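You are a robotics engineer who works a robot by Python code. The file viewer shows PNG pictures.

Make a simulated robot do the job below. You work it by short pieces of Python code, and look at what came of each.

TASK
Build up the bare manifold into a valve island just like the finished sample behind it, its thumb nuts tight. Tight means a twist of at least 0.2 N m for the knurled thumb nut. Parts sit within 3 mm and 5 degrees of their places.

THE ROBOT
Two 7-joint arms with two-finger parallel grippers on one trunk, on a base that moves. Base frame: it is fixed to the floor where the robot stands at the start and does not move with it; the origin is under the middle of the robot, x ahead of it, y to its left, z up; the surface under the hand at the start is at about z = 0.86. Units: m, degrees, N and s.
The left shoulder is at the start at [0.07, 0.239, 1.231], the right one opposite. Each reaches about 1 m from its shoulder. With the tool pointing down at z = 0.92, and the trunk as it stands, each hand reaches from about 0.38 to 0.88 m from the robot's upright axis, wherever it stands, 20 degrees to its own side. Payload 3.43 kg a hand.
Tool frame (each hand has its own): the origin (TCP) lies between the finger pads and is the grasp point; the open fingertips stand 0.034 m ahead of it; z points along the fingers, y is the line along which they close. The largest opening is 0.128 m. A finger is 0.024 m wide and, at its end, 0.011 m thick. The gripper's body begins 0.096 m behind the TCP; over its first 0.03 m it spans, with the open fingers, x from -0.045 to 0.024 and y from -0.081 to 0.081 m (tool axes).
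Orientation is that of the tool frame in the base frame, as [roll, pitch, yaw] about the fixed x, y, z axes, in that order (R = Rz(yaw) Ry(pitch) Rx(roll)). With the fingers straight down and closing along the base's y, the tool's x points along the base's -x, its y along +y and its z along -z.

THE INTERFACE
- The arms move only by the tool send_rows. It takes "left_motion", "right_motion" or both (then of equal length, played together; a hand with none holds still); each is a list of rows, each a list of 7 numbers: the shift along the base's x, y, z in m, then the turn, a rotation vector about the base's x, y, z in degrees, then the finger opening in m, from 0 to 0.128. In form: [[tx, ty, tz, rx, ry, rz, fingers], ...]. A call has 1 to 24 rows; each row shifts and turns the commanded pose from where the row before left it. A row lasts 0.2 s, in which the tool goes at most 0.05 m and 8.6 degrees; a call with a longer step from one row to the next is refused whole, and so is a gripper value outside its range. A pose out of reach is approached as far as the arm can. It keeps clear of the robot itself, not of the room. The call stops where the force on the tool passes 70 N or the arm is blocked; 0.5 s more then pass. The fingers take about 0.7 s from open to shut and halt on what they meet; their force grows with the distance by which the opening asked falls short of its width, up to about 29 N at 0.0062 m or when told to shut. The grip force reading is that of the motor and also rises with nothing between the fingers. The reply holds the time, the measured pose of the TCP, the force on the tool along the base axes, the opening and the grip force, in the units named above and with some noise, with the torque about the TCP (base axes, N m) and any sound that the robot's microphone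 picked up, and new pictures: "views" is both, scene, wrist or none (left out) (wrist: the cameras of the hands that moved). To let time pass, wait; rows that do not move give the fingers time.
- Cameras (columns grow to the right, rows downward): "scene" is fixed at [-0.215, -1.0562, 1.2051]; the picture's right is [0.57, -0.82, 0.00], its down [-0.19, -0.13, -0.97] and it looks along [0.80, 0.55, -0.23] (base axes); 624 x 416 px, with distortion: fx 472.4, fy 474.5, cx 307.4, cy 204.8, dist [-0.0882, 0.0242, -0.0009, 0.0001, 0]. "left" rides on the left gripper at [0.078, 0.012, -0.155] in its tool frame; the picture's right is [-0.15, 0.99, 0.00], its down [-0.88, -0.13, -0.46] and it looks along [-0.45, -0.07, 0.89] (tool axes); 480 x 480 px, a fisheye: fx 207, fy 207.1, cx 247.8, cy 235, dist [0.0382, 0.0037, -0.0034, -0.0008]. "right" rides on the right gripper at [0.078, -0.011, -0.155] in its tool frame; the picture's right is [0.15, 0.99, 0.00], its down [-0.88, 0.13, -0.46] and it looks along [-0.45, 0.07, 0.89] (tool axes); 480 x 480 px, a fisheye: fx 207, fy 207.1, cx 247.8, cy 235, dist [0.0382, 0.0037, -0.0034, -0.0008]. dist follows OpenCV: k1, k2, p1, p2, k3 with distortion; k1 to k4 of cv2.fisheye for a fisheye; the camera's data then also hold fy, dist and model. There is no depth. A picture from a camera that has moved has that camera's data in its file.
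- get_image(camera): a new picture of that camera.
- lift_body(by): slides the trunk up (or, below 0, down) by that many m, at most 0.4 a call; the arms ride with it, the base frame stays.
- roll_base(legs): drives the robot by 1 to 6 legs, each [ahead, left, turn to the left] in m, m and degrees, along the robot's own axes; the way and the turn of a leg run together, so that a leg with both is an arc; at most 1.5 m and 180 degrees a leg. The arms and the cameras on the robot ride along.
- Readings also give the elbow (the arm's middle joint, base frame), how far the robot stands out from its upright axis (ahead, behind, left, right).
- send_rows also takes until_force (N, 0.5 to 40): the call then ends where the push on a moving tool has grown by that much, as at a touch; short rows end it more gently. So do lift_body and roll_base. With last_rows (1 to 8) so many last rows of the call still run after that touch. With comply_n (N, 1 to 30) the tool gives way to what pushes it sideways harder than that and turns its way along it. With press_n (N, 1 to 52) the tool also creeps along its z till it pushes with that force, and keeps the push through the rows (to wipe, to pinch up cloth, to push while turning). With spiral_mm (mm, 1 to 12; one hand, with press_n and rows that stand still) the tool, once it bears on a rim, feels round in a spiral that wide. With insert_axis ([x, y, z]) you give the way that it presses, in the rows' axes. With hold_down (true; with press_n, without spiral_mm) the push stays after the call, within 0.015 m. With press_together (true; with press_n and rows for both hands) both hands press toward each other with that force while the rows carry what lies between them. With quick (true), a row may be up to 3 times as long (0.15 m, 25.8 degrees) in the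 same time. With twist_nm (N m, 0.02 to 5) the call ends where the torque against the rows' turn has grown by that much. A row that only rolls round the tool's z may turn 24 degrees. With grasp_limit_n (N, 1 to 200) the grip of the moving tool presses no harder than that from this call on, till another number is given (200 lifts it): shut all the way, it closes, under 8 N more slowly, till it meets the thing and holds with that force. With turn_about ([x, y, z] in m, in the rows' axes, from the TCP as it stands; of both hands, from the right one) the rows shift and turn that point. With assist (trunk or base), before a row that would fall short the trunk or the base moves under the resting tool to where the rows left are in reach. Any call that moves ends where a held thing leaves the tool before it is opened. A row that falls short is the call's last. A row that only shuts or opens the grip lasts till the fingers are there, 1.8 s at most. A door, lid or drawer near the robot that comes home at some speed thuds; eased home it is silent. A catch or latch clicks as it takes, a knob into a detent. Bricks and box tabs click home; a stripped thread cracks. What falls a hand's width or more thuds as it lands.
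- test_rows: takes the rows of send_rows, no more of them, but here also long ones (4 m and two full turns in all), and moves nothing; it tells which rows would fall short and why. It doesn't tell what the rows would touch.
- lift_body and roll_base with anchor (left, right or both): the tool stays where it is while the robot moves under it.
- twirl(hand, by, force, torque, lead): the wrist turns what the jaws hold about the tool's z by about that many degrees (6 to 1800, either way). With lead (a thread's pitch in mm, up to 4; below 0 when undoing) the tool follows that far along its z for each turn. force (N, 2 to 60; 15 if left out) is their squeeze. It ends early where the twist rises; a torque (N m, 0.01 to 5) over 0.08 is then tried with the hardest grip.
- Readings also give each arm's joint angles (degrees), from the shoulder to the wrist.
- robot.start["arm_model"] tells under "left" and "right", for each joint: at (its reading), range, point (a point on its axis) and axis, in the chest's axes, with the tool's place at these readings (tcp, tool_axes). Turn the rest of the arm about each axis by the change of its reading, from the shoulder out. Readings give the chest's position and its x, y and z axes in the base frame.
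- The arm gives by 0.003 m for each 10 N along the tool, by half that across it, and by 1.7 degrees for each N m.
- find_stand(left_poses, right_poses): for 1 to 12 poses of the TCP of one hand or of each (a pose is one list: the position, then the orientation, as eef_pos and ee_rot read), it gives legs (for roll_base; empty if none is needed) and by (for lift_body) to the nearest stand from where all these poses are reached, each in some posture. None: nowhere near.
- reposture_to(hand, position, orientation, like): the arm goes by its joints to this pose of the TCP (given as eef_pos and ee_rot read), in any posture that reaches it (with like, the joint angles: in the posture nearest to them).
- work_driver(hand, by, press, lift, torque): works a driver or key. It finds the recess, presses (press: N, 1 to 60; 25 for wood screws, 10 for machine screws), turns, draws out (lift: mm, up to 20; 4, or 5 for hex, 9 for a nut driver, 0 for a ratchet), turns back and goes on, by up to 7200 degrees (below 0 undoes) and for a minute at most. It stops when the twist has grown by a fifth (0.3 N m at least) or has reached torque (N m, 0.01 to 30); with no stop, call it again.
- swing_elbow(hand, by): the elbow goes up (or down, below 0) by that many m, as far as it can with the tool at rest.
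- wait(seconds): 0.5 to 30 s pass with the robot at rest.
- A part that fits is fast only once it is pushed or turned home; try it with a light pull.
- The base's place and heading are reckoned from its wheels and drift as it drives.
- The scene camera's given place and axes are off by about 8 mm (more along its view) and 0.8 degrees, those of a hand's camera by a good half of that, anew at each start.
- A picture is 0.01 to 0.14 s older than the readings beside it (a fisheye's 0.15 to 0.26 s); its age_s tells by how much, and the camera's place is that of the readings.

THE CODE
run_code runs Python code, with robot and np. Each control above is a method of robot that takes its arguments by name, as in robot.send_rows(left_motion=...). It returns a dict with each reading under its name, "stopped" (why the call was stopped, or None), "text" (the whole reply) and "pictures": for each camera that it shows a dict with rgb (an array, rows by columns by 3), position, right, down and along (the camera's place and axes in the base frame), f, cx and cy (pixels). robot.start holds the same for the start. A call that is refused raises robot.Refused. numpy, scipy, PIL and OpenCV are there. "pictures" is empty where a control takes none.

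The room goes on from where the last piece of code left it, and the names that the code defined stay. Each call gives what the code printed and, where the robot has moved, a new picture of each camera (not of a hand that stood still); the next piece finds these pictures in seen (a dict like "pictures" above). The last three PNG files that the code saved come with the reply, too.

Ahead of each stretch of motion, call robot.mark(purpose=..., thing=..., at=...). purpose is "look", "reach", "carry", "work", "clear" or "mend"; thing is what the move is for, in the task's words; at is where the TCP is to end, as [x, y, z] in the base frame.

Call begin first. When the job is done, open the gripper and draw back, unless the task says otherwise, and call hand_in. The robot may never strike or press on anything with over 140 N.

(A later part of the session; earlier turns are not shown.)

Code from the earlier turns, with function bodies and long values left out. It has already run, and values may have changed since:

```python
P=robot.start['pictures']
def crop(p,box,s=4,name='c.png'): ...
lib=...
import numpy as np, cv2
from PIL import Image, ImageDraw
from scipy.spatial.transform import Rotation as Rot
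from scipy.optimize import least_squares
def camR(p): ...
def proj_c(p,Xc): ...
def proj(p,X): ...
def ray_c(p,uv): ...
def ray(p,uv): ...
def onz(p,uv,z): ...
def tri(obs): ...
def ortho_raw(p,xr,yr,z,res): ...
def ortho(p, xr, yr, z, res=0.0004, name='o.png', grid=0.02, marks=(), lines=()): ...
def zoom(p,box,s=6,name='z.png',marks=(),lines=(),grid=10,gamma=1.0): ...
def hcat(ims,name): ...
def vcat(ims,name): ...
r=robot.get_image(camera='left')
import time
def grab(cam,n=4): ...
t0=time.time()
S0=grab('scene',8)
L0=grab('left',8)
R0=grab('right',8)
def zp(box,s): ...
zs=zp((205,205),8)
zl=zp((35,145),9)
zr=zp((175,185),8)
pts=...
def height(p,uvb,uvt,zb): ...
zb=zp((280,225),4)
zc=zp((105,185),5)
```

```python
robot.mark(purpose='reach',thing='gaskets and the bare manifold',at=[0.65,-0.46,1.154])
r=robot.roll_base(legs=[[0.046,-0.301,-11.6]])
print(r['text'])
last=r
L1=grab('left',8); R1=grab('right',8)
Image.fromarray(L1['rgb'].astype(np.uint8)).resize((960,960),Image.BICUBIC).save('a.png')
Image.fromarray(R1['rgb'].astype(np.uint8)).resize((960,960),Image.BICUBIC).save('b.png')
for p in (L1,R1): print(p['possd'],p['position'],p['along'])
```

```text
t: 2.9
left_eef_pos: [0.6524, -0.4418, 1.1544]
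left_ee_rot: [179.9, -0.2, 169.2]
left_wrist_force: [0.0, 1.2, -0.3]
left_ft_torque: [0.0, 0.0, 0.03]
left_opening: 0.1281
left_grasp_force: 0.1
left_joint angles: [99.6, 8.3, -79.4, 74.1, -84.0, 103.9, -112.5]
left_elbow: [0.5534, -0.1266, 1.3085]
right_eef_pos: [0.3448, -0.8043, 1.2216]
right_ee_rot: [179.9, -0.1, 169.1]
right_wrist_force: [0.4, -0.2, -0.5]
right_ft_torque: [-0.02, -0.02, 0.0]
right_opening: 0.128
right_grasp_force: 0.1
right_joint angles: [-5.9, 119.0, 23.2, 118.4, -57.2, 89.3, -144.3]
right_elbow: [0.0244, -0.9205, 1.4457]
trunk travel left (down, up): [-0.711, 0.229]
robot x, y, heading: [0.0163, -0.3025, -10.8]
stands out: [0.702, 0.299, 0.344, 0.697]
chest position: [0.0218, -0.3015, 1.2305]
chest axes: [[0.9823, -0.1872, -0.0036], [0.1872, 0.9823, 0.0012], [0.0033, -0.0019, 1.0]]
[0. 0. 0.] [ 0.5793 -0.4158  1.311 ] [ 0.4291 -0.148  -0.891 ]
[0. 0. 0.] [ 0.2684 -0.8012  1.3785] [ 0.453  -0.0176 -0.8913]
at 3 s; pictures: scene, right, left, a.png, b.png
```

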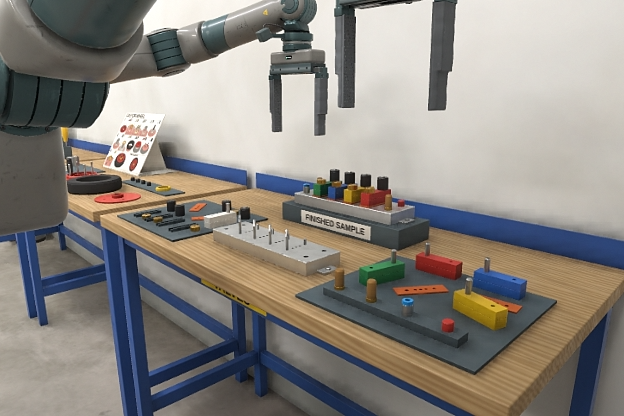

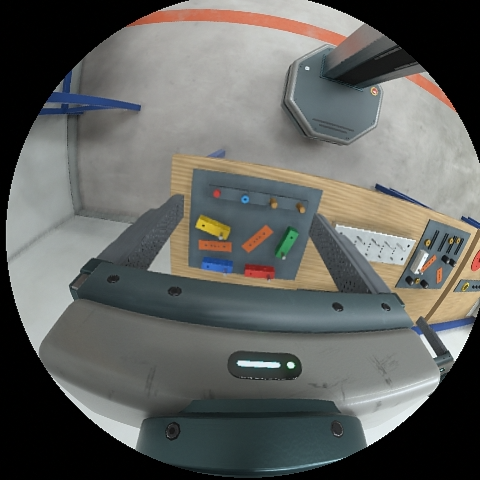

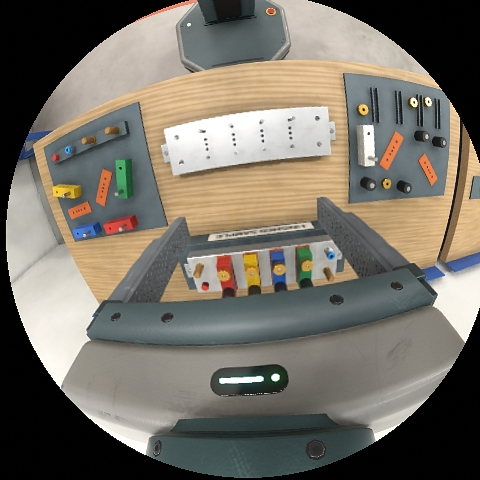

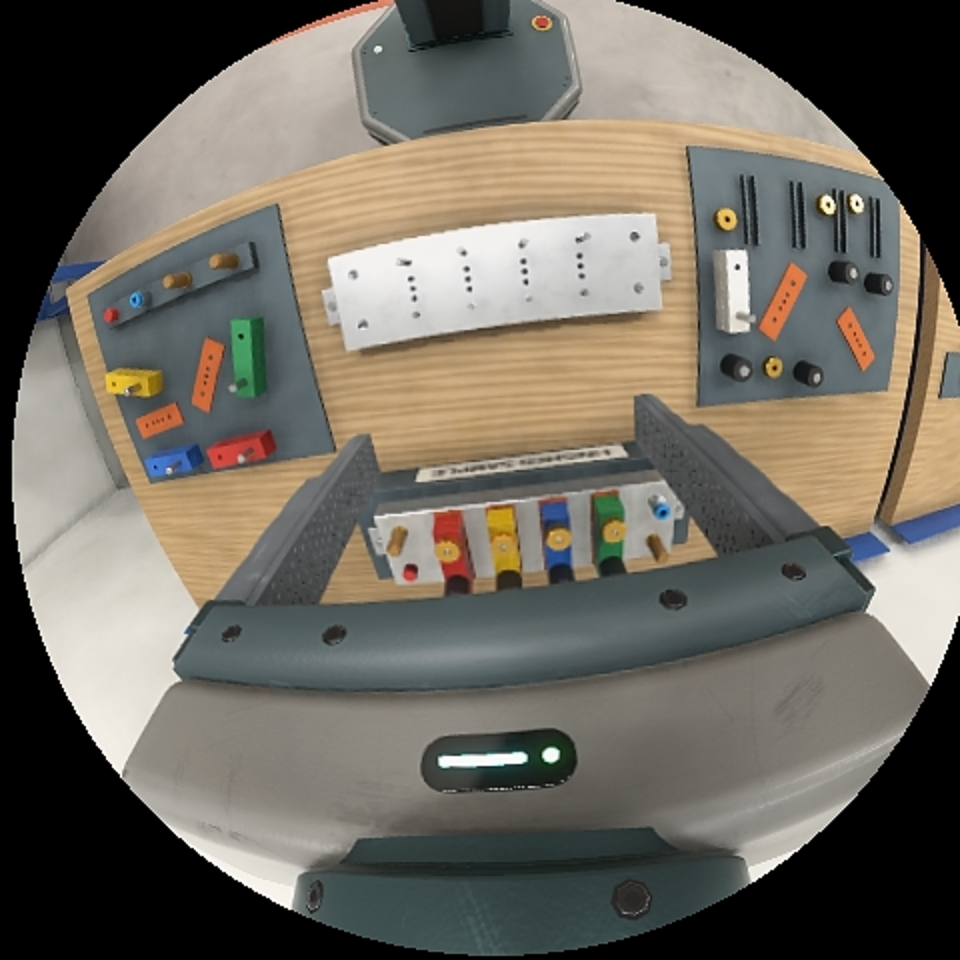

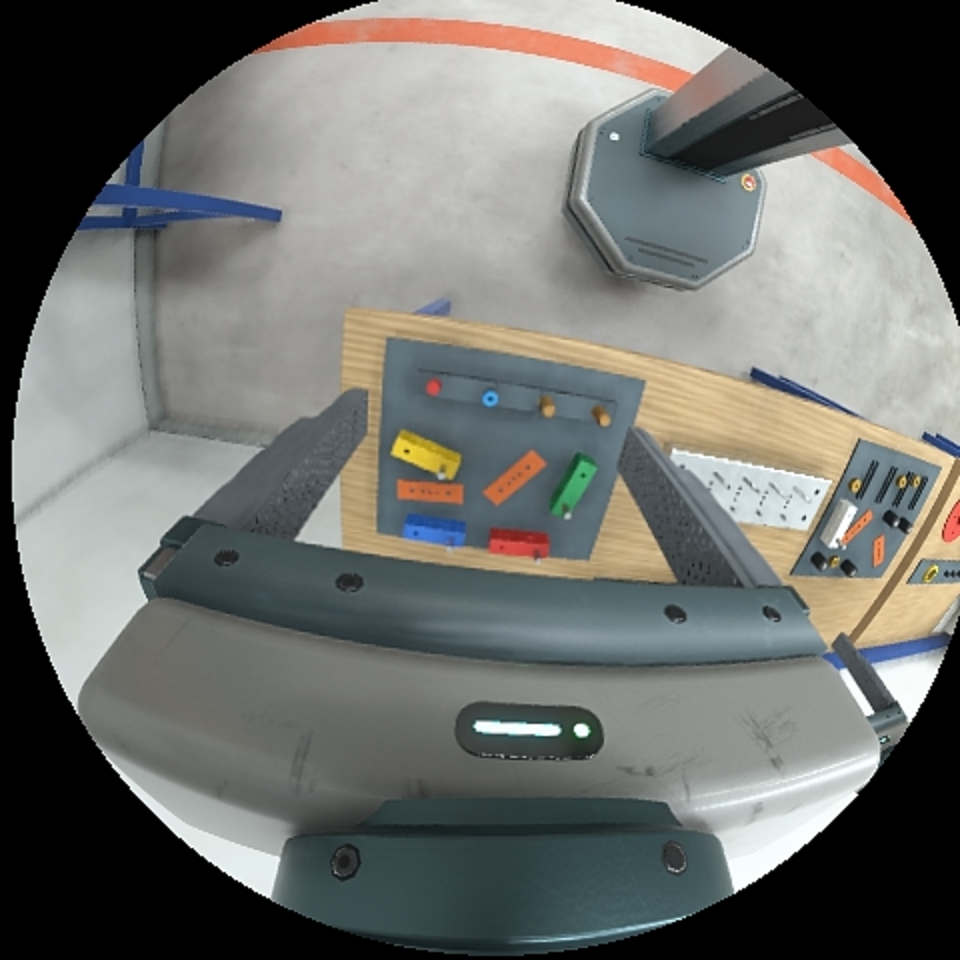

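```python
S1=grab('scene',3)
zoom(L1,(175,225,355,305),7,'a.png')
hcat([zoom(S1,(325,0,465,125),5,None,gamma=0.7),zoom(S1,(262,45,335,140),6,None,gamma=0.7)],'b.png')
vcat([hcat([zoom(L1,(130,205,200,290),7,None,gamma=0.8),zoom(L1,(305,190,385,275),7,None,gamma=0.8)],None),
hcat([zoom(R1,(125,185,195,270),7,None,gamma=0.8),zoom(R1,(300,205,380,290),7,None,gamma=0.8)],None)],'c.png')
print({k:v for k,v in last.items() if k not in('pictures','text')})
print([repr(x) for x in L1['position']],[repr(x) for x in L1['along']])
```

```text
{'stopped': None, 't': 2.9, 'left_eef_pos': [0.6524, -0.4418, 1.1544], 'left_ee_rot': [179.9, -0.2, 169.2], 'left_wrist_force': [0.0, 1.2, -0.3], 'left_ft_torque': [0.0, 0.0, 0.03], 'left_opening': 0.1281, 'left_grasp_force': 0.1, 'left_joint angles': [99.6, 8.3, -79.4, 74.1, -84.0, 103.9, -112.5], 'left_elbow': [0.5534, -0.1266, 1.3085], 'right_eef_pos': [0.3448, -0.8043, 1.2216], 'right_ee_rot': [179.9, -0.1, 169.1], 'right_wrist_force': [0.4, -0.2, -0.5], 'right_ft_torque': [-0.02, -0.02, 0.0], 'right_opening': 0.128, 'right_grasp_force': 0.1, 'right_joint angles': [-5.9, 119.0, 23.2, 118.4, -57.2, 89.3, -144.3], 'right_elbow': [0.0244, -0.9205, 1.4457], 'trunk travel left (down, up)': [-0.711, 0.229], 'robot x, y, heading': [0.0163, -0.3025, -10.8], 'stands out': [0.702, 0.299, 0.344, 0.697], 'chest position': [0.0218, -0.3015, 1.2305], 'chest axes': [[0.9823, -0.1872, -0.0036], [0.1872, 0.9823, 0.0012], [0.0033, -0.0019, 1.0]]}
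['np.float64(0.5793)', 'np.float64(-0.4158)', 'np.float64(1.311)'] ['np.float64(0.4291)', 'np.float64(-0.148)', 'np.float64(-0.891)']
at 3 s; pictures: a.png, b.png, c.png
```

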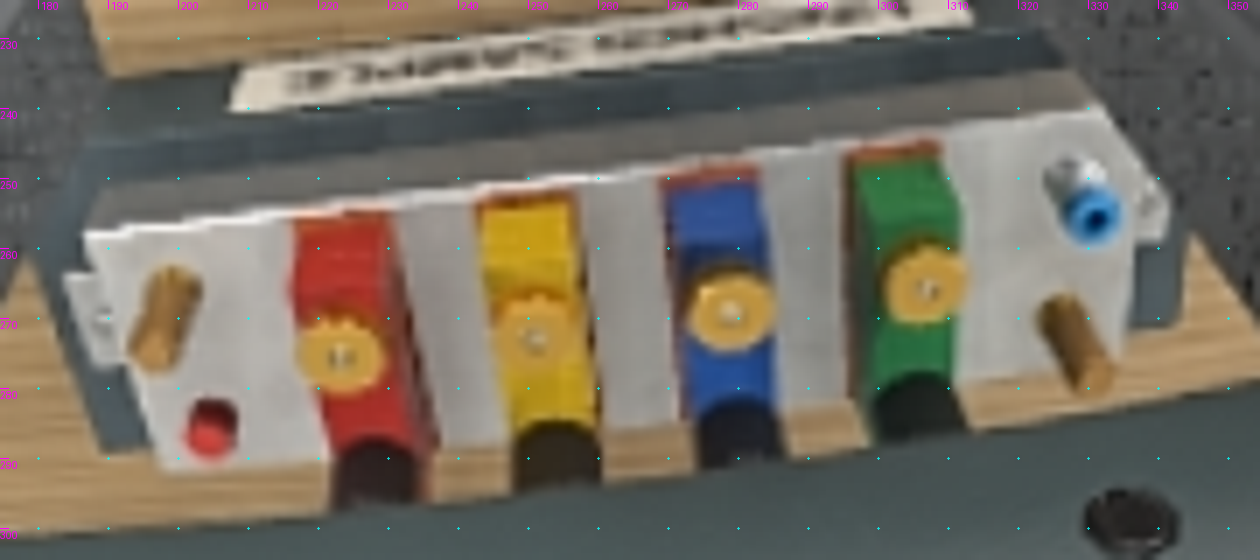

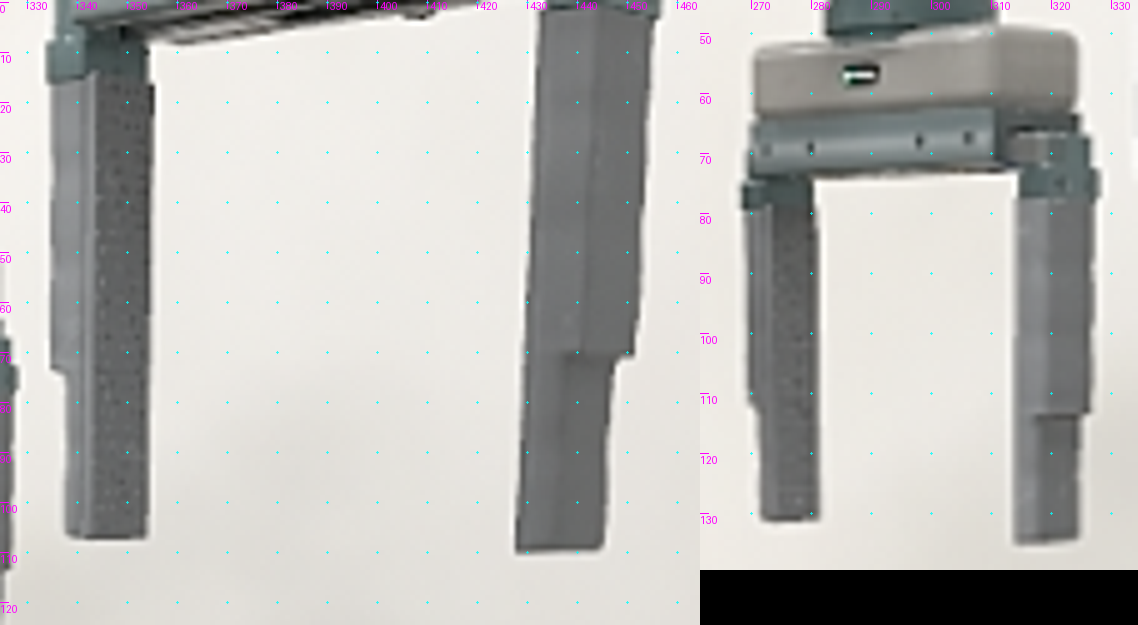

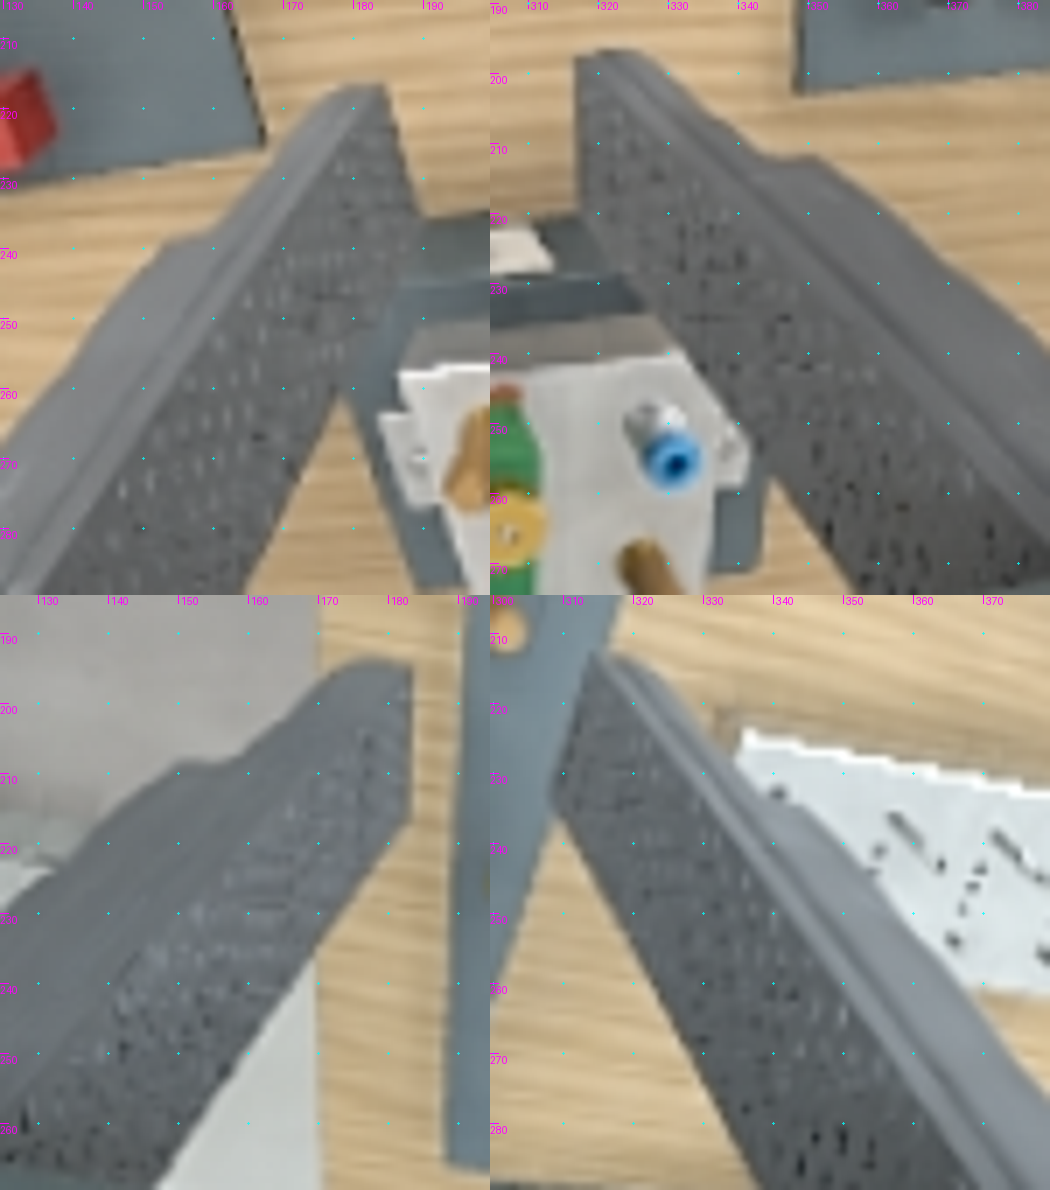

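```python
lib2=r'''
from scipy.ndimage import map_coordinates
def Rrpy(e): return Rot.from_euler('xyz',e,degrees=True).as_matrix()
def Rz(a): return Rot.from_euler('z',a,degrees=True).as_matrix()
def orth(M):
    U,_,V=np.linalg.svd(M); return U@V
def setpose(p,R,t):
    q=dict(p); q['position']=np.array(t,float); q['right'],q['down'],q['along']=R[:,0],R[:,1],R[:,2]; return q
def samp(img,uv):
    if img.ndim==2: return map_coordinates(img,[uv[...,1],uv[...,0]],order=1,mode='nearest')[...,None]
    return np.stack([map_coordinates(img[...,c],[uv[...,1],uv[...,0]],order=1,mode='nearest') for c in range(img.shape[2])],-1)
def find_edges(img,uv,n,rng=2.5,sign=0):
    s=np.arange(-rng-1.5,rng+1.501,0.125)
    pr=samp(img,uv[:,None,:]+s[None,:,None]*n[:,None,:])
    g=pr[:,8:]-pr[:,:-8]; sm=s[4:-4]
    g=np.linalg.norm(g,axis=-1) if sign==0 else np.maximum(sign*g[...,0],0)
    gi=np.where(np.abs(sm)<=rng,g,0); k=gi.argmax(1); pk=gi.max(1)
    w=np.clip(g-0.5*pk[:,None],0,None)*(np.abs(sm[None]-sm[k][:,None])<=1.3)
    off=(w*sm).sum(1)/np.maximum(w.sum(1),1e-9)
    return uv+off[:,None]*n,pk
def seg(a,b,n,t0=0.08,t1=0.92):
    a=np.array(a,float); b=np.array(b,float); t=np.linspace(t0,t1,n)[:,None]
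    return a+(b-a)*t,np.tile((b-a)/np.linalg.norm(b-a),(n,1))
def cat(L): return np.concatenate([l[0] for l in L]),np.concatenate([l[1] for l in L])
def uvn(p,X,T):
    uv=proj(p,X); d=proj(p,X+1e-4*T)-uv; d/=np.linalg.norm(d,axis=1)[:,None]
    return uv,np.stack([d[:,1],-d[:,0]],1)
'''
open('lib2.py','w').write(lib2); exec(lib2)
NOM={}
for h,ps in (('left',(L0,L1)),('right',(R0,R1))):
    Rs=[];ts=[]
    for rd,p in zip((robot.start,last),ps):
        R=Rrpy(rd[h+'_ee_rot']); Rs.append(R.T@camR(p)); ts.append(R.T@(p['position']-rd[h+'_eef_pos']))
        print(h,ts[-1],Rot.from_matrix(Rs[-1]).as_euler('xyz',degrees=True))
    NOM[h]=(orth(np.mean(Rs,0)),np.mean(ts,0))
def finger_edges(op,w=0.012,zt=0.034):
    L=[]
    for s in (-1,1):
        y=s*op/2
        L.append(seg([-w,y,zt],[w,y,zt],14,0.15,0.85))
        L.append(seg([-w,y,zt],[-w,y,-0.055],40,0.04,1))
    return cat(L)
ims=[]
for h,p in (('left',L0),('right',R1)):
    q=setpose(p,*NOM[h]); Ls=[]
    for s in (-1,1):
        y=s*0.064
        Ls.append(np.concatenate([seg([-.012,y,-.07],[-.012,y,.034],10,0,1)[0],seg([.012,y,.034],[.012,y,-.07],10,0,1)[0]]))
        Ls.append([[.012,y,.034],[.012,y+s*.011,.034],[.012,y+s*.011,-.01]])
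    ims.append(zoom(q,(100,180,400,310),4,None,lines=Ls))
vcat(ims,'a.png')
```

```text
left [ 0.0781  0.0106 -0.156 ] [-27.2496   0.0035  98.3005]
left [ 0.0772  0.0121 -0.1563] [-27.2048   0.0055  98.3781]
right [ 0.0775 -0.0114 -0.1558] [-27.1108  -0.052   81.4244]
right [ 0.0759 -0.0111 -0.1568] [-27.0406  -0.0908  81.37  ]
at 3 s; pictures: a.png
```

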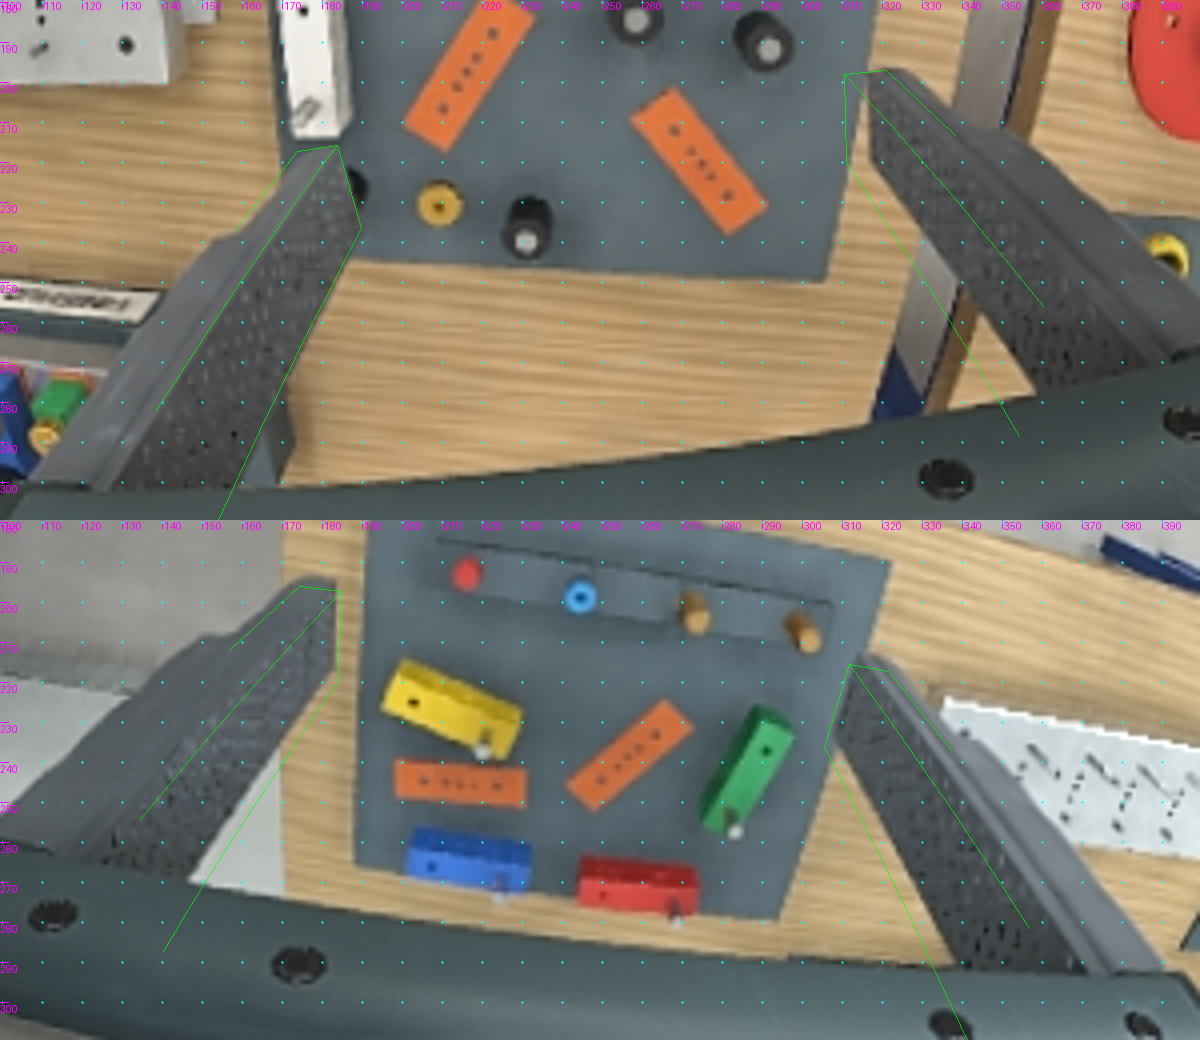

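```python
def mount(h,x):
    R,t=NOM[h]; return Rot.from_rotvec(x[:3]).as_matrix()@R,t+x[3:6]
MX={}
man={'left':[((.012,-.064,.034),(184.7,216.6)),((-.012,-.064,.034),(190,237)),((.012,.064,.034),(316.6,197.5)),((-.012,.064,.034),(317,219.5)),],
'right':[((.012,-.064,.034),(183.3,194.3)),((-.012,-.064,.034),(183.2,216.7)),((.012,.064,.034),(314.2,212.5)),((-.012,.064,.034),(308,233.5))]}
ims=[]
for h,ps in (('left',(L0,L1)),('right',(R0,R1))):
    p=ps[0]
    X0=np.array([m[0] for m in man[h]]); U0=np.array([m[1] for m in man[h]])
    pri=lambda x: np.r_[x[:3]/np.radians(0.45),x[3:6]/0.004]
    x=least_squares(lambda x: np.r_[(proj(setpose(p,*mount(h,x)),X0)-U0).ravel()/0.5,pri(x)],np.zeros(6)).x
    print(h,'corners',np.degrees(x[:3]),x[3:]*1000)
    X,T=finger_edges(0.128)
    for it in range(3):
        uv,n=uvn(setpose(p,*mount(h,x)),X,T)
        E=[find_edges(q['rgb'],uv,n,2.5 if it==0 else 1.2) for q in ps]
        def f(x):
            u=proj(setpose(p,*mount(h,x)),X)
            return np.r_[np.concatenate([(((u-e)*n).sum(1)*(pk>15))/0.5 for e,pk in E]),(proj(setpose(p,*mount(h,x)),X0)-U0).ravel()/0.7,pri(x)]
        s=least_squares(f,x,loss='soft_l1'); x=s.x
    print(h,np.degrees(x[:3]),x[3:]*1000,np.median(np.abs(s.fun))*0.5, s.fun[-14:-6]*.7)
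    MX[h]=x
    q=setpose(p,*mount(h,x)); Ls=[]
    for s in (-1,1):
        y=s*0.064
        Ls.append(np.concatenate([seg([-.012,y,-.07],[-.012,y,.034],10,0,1)[0],seg([.012,y,.034],[.012,y,-.07],10,0,1)[0]]))
        Ls.append([[.012,y,.034],[.012,y+s*.011,.034],[.012,y+s*.011,-.01]])
    ims.append(zoom(q,(100,180,400,310),4,None,lines=Ls))
vcat(ims,'a.png')
```

```text
left corners [-0.0307 -0.0784  0.2978] [-2.5548 -3.3708  7.6851]
left [-0.27    0.6104  0.2041] [-5.1872 -4.2542  6.9716] 0.07825959377304603 [-0.5807 -1.0914  0.4242  0.2368 -0.2764 -0.8147 -0.2041  0.4095]
right corners [-0.0271 -0.1943  0.2228] [-4.2742  0.3487  4.2513]
right [-0.1801  0.0942  0.0359] [-5.4332 -0.473   3.3986] 0.09535001144377289 [ 0.6148 -0.8182  0.0065 -0.1601 -0.2038 -0.4001 -0.2732 -0.0019]
at 3 s; pictures: a.png
```

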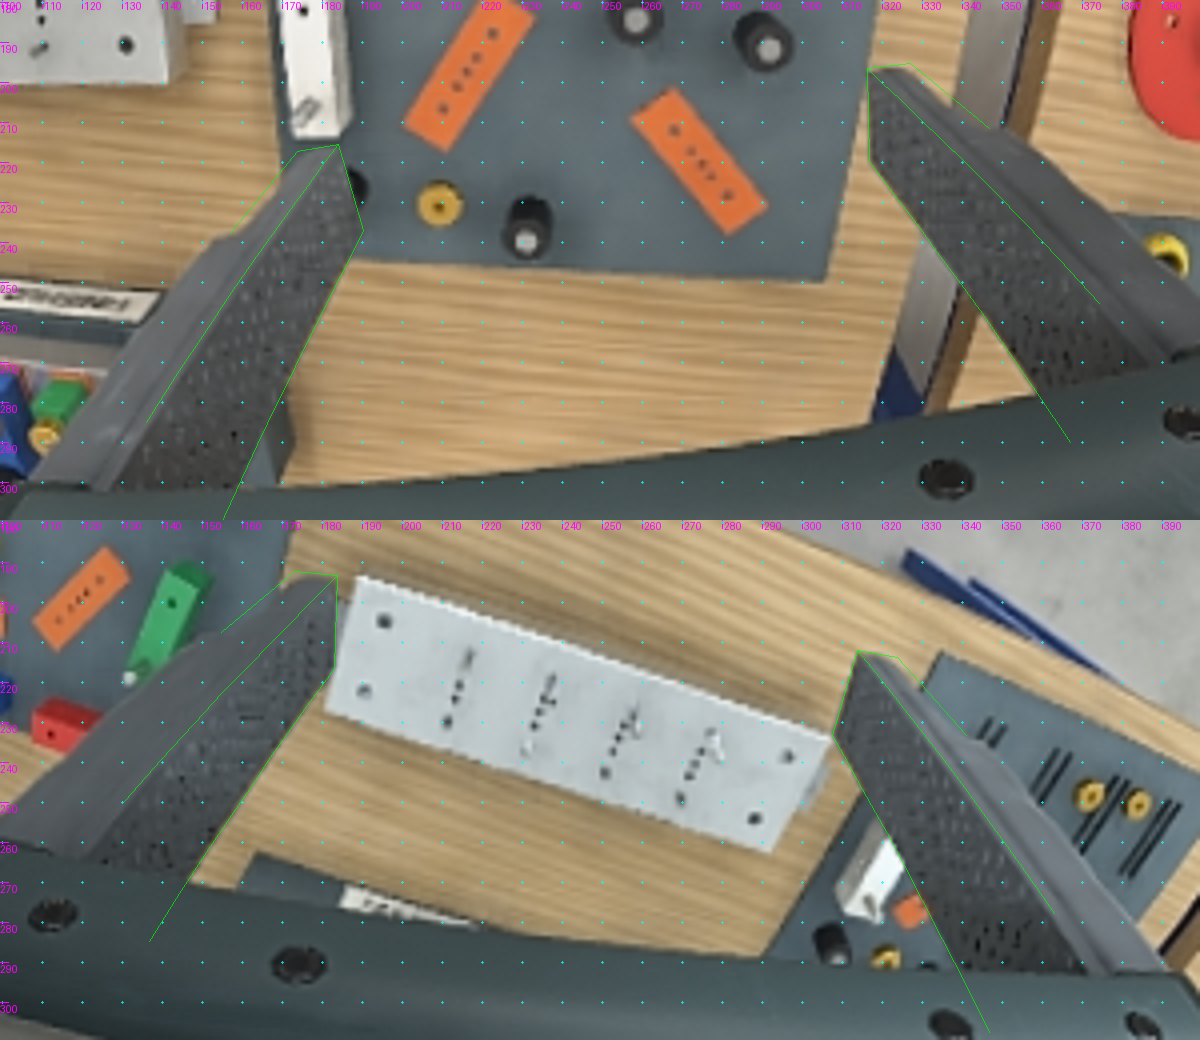

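```python
def toolpose(h,p):
    Rn,tn=NOM[h]; R=orth(camR(p))@Rn.T; return R,p['position']-R@tn
def corr(h,p,x=None):
    R,t=toolpose(h,p); Rm,tm=mount(h,MX[h] if x is None else x)
    return setpose(p,R@Rm,t+R@tm)
l1=corr('left',L1); r1=corr('right',R1)
hcat([ortho(l1,(0.32,0.72),(-1.0,-0.6),0.863,0.0007,None),ortho(r1,(0.32,0.72),(-1.0,-0.6),0.863,0.0007,None)],'a.png')
hcat([ortho(l1,(0.48,0.88),(-0.23,0.17),0.863,0.0007,None),ortho(corr('left',L0),(0.48,0.88),(-0.23,0.17),0.863,0.0007,None)],'b.png')
vcat([ortho(l1,(0.48,0.68),(-0.62,-0.22),0.888,0.0004,None),ortho(r1,(0.48,0.68),(-0.62,-0.22),0.888,0.0004,None)],'c.png')
```

```text
at 3 s; pictures: a.png, b.png, c.png
```

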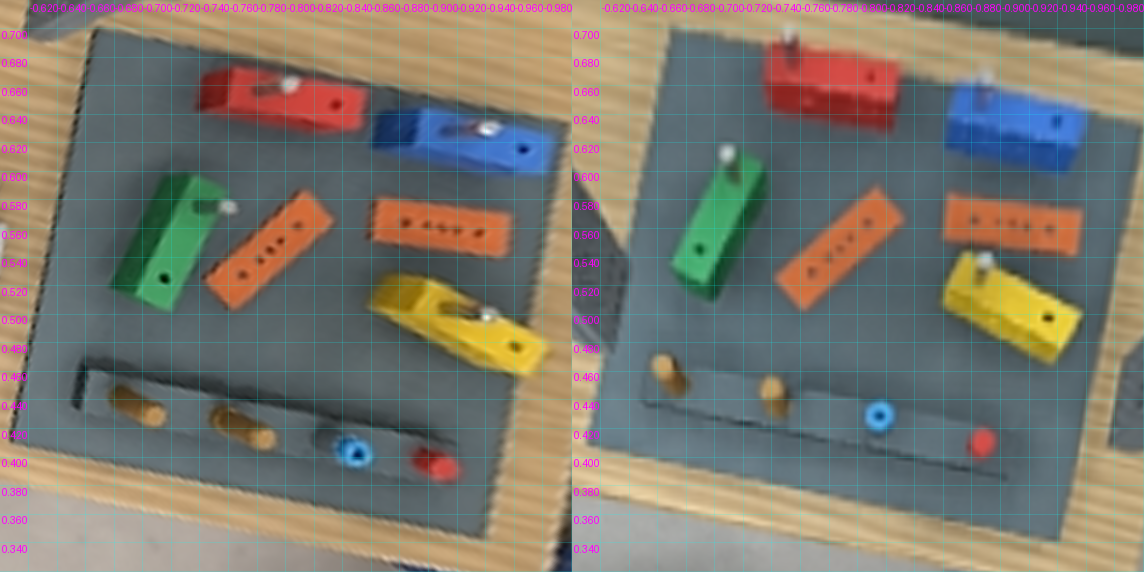

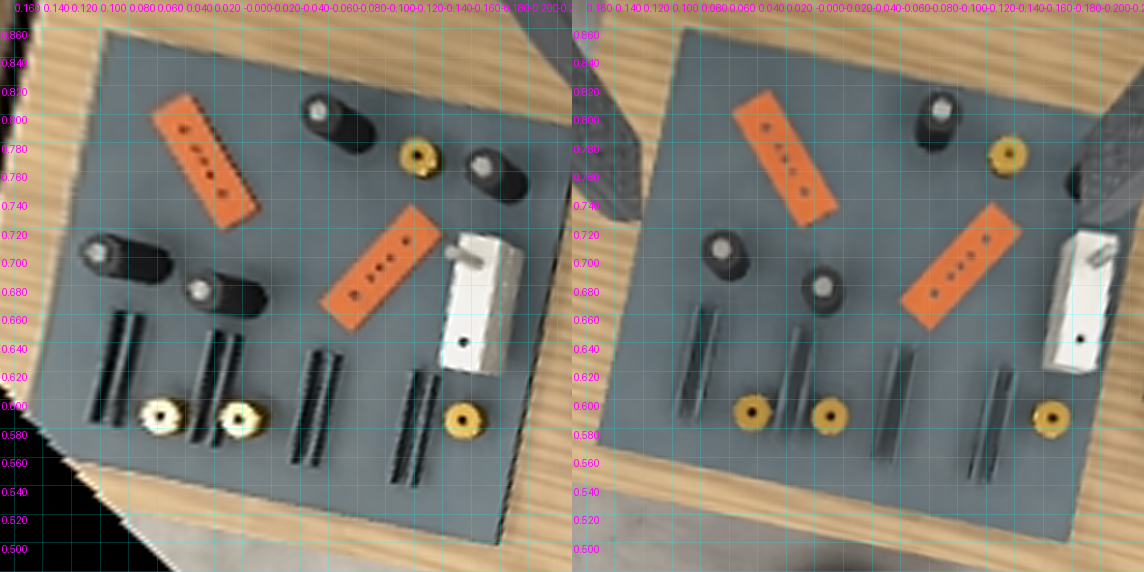

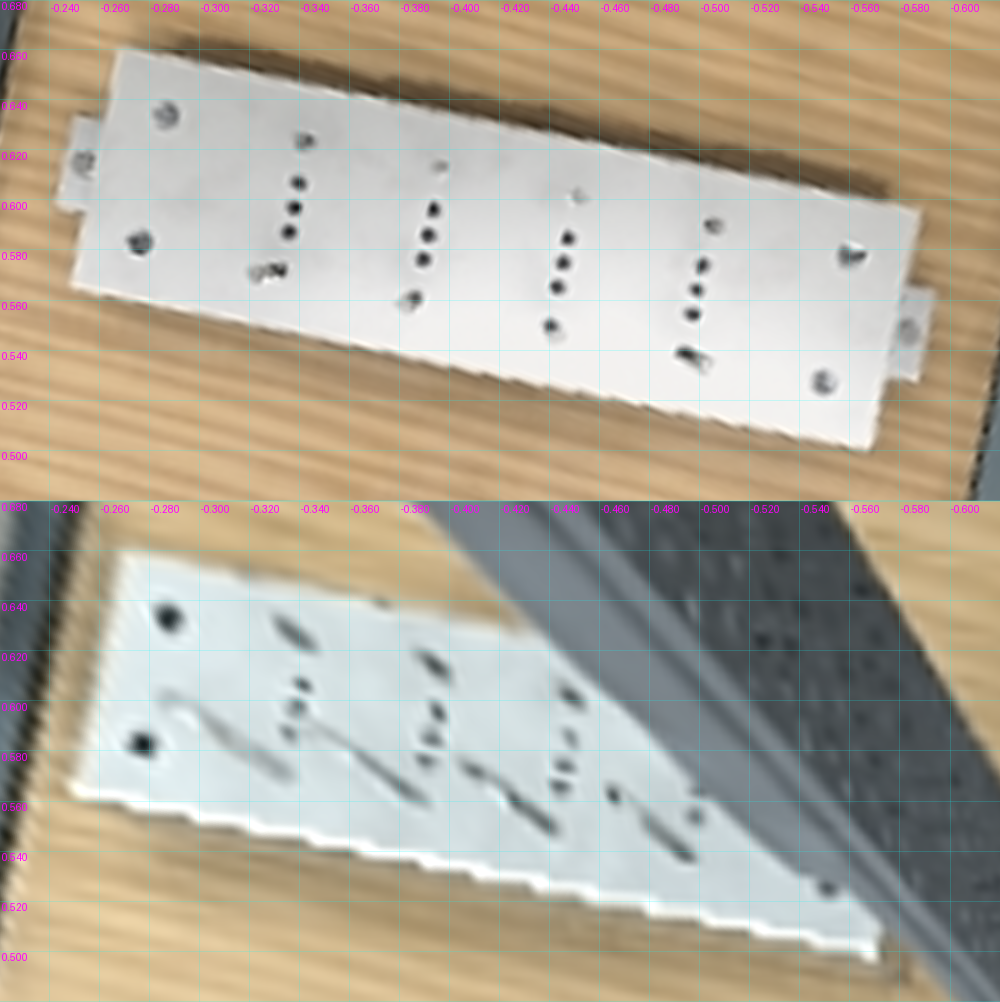

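```python
lib3=r'''
def Rdown(yaw): return Rrpy([180,0,yaw])
def frame2(c,a,z):
    R=Rz(a); return lambda X: np.asarray(X,float)@R.T+np.array([c[0],c[1],z])
def rect_edges(L,W,nl=24,nw=8):
    c=np.array([[L/2,W/2,0],[-L/2,W/2,0],[-L/2,-W/2,0],[L/2,-W/2,0]])
    return cat([seg(c[i],c[(i+1)%4],nl if i%2==0 else nw,*((0.05,0.95) if i%2==0 else (0.17,0.83))) for i in range(4)])
def rect_world(x,z):
    X,T=rect_edges(x[3],x[4]); R=Rz(x[2]); return X@R.T+[x[0],x[1],z],T@R.T
def rect_line(x,z):
    c=np.array([[1,1,0],[-1,1,0],[-1,-1,0],[1,-1,0],[1,1,0]])*[x[3]/2,x[4]/2,0]
    return frame2(x[:2],x[2],z)(np.concatenate([seg(c[i],c[i+1],6,0,1)[0] for i in range(4)]))
def orange(p): a=p['rgb']; return (a[...,0]-a[...,1]).astype(np.float32)
def fit_rect(p,x,z,img=None,mask=None,rngs=(4,2,1.2),thr=15):
    x=np.array(x,float); img=orange(p) if img is None else img
    for rng in rngs:
        X,T=rect_world(x,z); uv,n=uvn(p,X,T); e,pk=find_edges(img,uv,n,rng)
        w=(pk>thr)*1.0
        if mask is not None: w=w*mask(uv)
        s=least_squares(lambda x:((proj(p,rect_world(x,z)[0])-e)*n).sum(1)*w,x,loss='cauchy',f_scale=0.4,x_scale=[1e-3,1e-3,1,1e-3,1e-3]); x=s.x
    return x,np.sqrt(np.median(s.fun[w>0]**2)),int(w.sum())
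def wrap(a): return (a+180)%360-180
def yaw_of(R): return np.degrees(np.arctan2(R[1,0],R[0,0]))
def dense_path(W,rad):
    # W: n x 5 (x,y,z,yaw,open); round the corners
    out=[W[0]]
    for i in range(1,len(W)-1):
        d0=np.linalg.norm(W[i,:3]-W[i-1,:3]); d1=np.linalg.norm(W[i+1,:3]-W[i,:3])
        r=rad[i-1] if hasattr(rad,'__len__') else rad
        a=W[i]+(W[i-1]-W[i])*min(0.5 if i>1 else 0.9,r/max(d0,1e-6)); b=W[i]+(W[i+1]-W[i])*min(0.5 if i<len(W)-2 else 0.9,r/max(d1,1e-6))
        for t in np.linspace(0,1,15): out.append((1-t)**2*a+2*t*(1-t)*W[i]+t*t*b)
    out.append(W[-1]); return np.array(out)
def plan(h,wps,rad=0.03,v=0.042,w=8.3):
    c=CMD[h]; W=[np.r_[c['p'],c['yaw'],c['op']]]
    for q in wps:
        q=list(q)+[None]*(5-len(q)); W.append(np.array([W[-1][i] if q[i] is None else q[i] for i in range(5)],float))
    D=dense_path(np.array(W),rad); d=np.diff(D,axis=0)
    ds=np.maximum(np.maximum(np.linalg.norm(d[:,:3],axis=1)/v,np.abs(d[:,3])/w),1e-6)
    return D,np.r_[0,np.cumsum(ds)]
def prof(n,e0=True,e1=True):
    k=np.arange(n); w=np.ones(n)
    if e0: w=np.minimum(w,(k+1)/2.6)
    if e1: w=np.minimum(w,(n-k)/2.6)
    return w
def nrows(S,e0=True,e1=True):
    n=1
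    while prof(n,e0,e1).sum()<S: n+=1
    return n
def rows_of(h,D,s,n,tilt=None,e0=True,e1=True,op=None):
    w=prof(n,e0,e1); t=np.r_[0,np.cumsum(w)]/w.sum()*s[-1]
    Q=np.stack([np.interp(t,s,D[:,i]) for i in range(5)],1); d=np.diff(Q,axis=0); rows=[]
    for i in range(n):
        rv=np.array([0,0,d[i,3]])
        if tilt is not None and i==0: rv=(Rot.from_rotvec(rv,degrees=True)*Rot.from_rotvec([tilt[0],tilt[1],0],degrees=True)).as_rotvec(degrees=True)
        rows.append([float(a) for a in (*d[i,:3],*rv,min(0.128,max(0,Q[i+1,4] if op is None else op)))])
    return rows
def brief(r,hs=('left','right')):
    print('t',r['t'],'stopped:',r['stopped'])
    std=('t:','left_','right_','trunk','robot x','stands','chest')
    for l in r['text'].split('\n'):
        if not l.startswith(std): print('  >>',l)
    for h in hs:
        c=CMD[h]
        print(' ',h,r[h+'_eef_pos'],r[h+'_ee_rot'],'F',r[h+'_wrist_force'],'T',r[h+'_ft_torque'],'op',r[h+'_opening'],'g',r[h+'_grasp_force'],'q',r[h+'_joint angles'],'| meas-cmd',np.round((np.array(r[h+'_eef_pos'])-c['p'])*1000,1),round(wrap(r[h+'_ee_rot'][2]-c['yaw']),2))
def resync(h,r,idx=(0,1,2),yaw=True):
    c=CMD[h]
    for i in idx: c['p'][i]=r[h+'_eef_pos'][i]
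    if yaw: c['yaw']+=wrap(r[h+'_ee_rot'][2]-c['yaw'])
def send(rows,**kw):
    global last
    r=robot.send_rows(**{h+'_motion':v for h,v in rows.items()},**kw); last=r
    for h,v in rows.items():
        v=np.array(v); c=CMD[h]; c['p']=c['p']+v[:,:3].sum(0); c['yaw']+=v[:,5].sum(); c['op']=v[-1,6]
    LOG.append(({k:v for k,v in r.items() if k!='pictures'},{h:dict(CMD[h],p=CMD[h]['p'].copy()) for h in CMD},kw))
    brief(r,rows.keys())
    for h in rows:
        if r['stopped'] or 'press_n' in kw or 'comply_n' in kw: resync(h,r)
    return r
def move(left=None,right=None,test=False,rad=0.03,v=0.042,tilt={},e0=True,e1=True,nmin=1,op={},**kw):
    pl={h:plan(h,w,rad,v) for h,w in (('left',left),('right',right)) if w is not None}
    n=max(nmin,max(nrows(s[-1],e0,e1) for D,s in pl.values()))
    rows={h:rows_of(h,D,s,n,tilt.get(h),e0,e1,op.get(h)) for h,(D,s) in pl.items()}
    if test:
        print(n,'rows'); print(robot.test_rows(**{h+'_motion':v[:24] for h,v in rows.items()})['text']); return rows
    assert n<=24,n
    return send(rows,**kw)
'''
open('lib3.py','w').write(lib3); exec(lib3)
LOG=[]
CMD={h:dict(p=np.array(last[h+'_eef_pos']),yaw=last[h+'_ee_rot'][2],op=0.128) for h in ('left','right')}
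G={'L1':[0.768,0.027,31,.095,.03],'L2':[0.693,-0.096,-43.5,.095,.03],'R1':[0.546,-0.788,-48.5,.095,.03],'R2':[0.562,-0.908,83,.095,.03]}
for k in G:
    for p in ((l1,corr('left',L0)) if k[0]=='L' else (l1,r1)): print(k,fit_rect(p,G[k],0.863))
_=move(left=[(0.693,-0.096,0.965,316.5,0.046)],right=[(0.562,-0.908,1.0,83,0.042),(0.562,-0.908,0.965)],test=True)
```

```text
L1 (array([ 0.7667,  0.0268, 30.7995,  0.0963,  0.0313]), np.float64(0.03399807513110712), 64)
L1 (array([ 0.7687,  0.0211, 30.5651,  0.0955,  0.0309]), np.float64(0.043455612945823986), 64)
L2 (array([  0.6924,  -0.097 , -42.9741,   0.0951,   0.0315]), np.float64(0.029343109097979846), 64)
L2 (array([  0.6939,  -0.1017, -43.1983,   0.0952,   0.0306]), np.float64(0.033885553013483165), 64)
R1 (array([  0.5449,  -0.7879, -48.2421,   0.0954,   0.0311]), np.float64(0.060327046746238795), 64)
R1 (array([  0.5461,  -0.7871, -48.2766,   0.0962,   0.0315]), np.float64(0.05096145778786947), 64)
R2 (array([ 0.5613, -0.908 , 82.6024,  0.0964,  0.0306]), np.float64(0.030998161494801283), 64)
R2 (array([ 0.5626, -0.9079, 82.4634,  0.0952,  0.0316]), np.float64(0.07323453563408866), 64)
20 rows
every row is in reach
at 3 s; pictures: scene
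```

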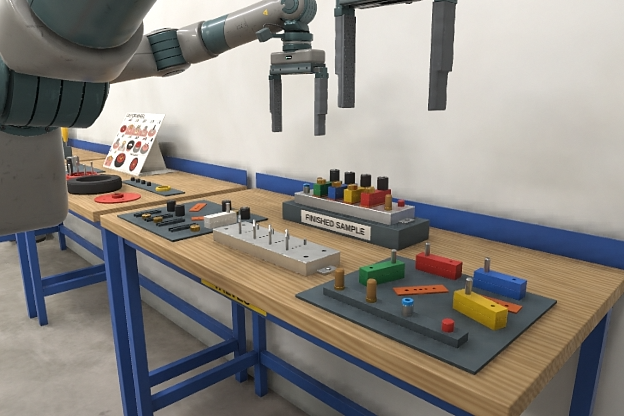

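```python
robot.mark(purpose='reach',thing='gaskets',at=[0.6925,-0.097,0.897])
r=move(left=[(0.6925,-0.097,0.96,317,0.046)],right=[(0.562,-0.908,1.0,82.5,0.042),(0.562,-0.908,0.96)])
L2=grab('left',6); R2=grab('right',6)
l2=corr('left',L2); r2=corr('right',R2)
for h,p in (('left',L2),('right',R2)):
    R,t=toolpose(h,p); print(h,t,Rot.from_matrix(R).as_euler('xyz',degrees=True))
for k in G:
    print(k,fit_rect(l2 if k[0]=='L' else r2,G[k],0.863,rngs=(6,3,1.5)))
zoom(L2,(40,40,440,320),3,'a.png',grid=20); zoom(R2,(40,40,440,320),3,'b.png',grid=20)
```

```text
t 8.6 stopped: None
  >> left joints allow a turn about the tool's z of: [180.0, -150.0]
  >> right joints allow a turn about the tool's z of: [260.0, -90.0]
  left [0.6928, -0.0968, 0.9607] [-179.9, 0.2, -42.9] F [0.4, 0.8, -0.7] T [0.01, -0.01, 0.0] op 0.0452 g 0.1 q [91.2, 50.4, -96.3, 97.5, -90.1, 84.7, 15.1] | meas-cmd [0.3 0.2 0.7] 0.1
  right [0.5619, -0.9051, 0.9608] [-179.9, -0.1, 82.5] F [-0.7, 0.6, 0.2] T [-0.02, 0.0, 0.0] op 0.0432 g 0.1 q [-56.6, 138.0, 19.8, 81.0, -51.1, 53.8, -83.2] | meas-cmd [-0.1  2.9  0.8] 0.0
left [ 0.6902 -0.0968  0.9595] [-179.9516    0.0603  -42.9218]
right [ 0.5623 -0.9036  0.9617] [179.9176  -0.092   82.5363]
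L1 (array([ 0.7624,  0.0235, 30.8295,  0.0951,  0.0308]), np.float64(0.08721561689860673), 64)
L2 (array([  0.688 ,  -0.0996, -43.0239,   0.0949,   0.0305]), np.float64(0.07155028202643894), 64)
R1 (array([  0.5443,  -0.7866, -48.3195,   0.0955,   0.0307]), np.float64(0.03200965148780658), 64)
R2 (array([ 0.5606, -0.9082, 82.527 ,  0.0958,  0.0308]), np.float64(0.06526745599608504), 64)
at 9 s; pictures: scene, right, left, a.png, b.png
```

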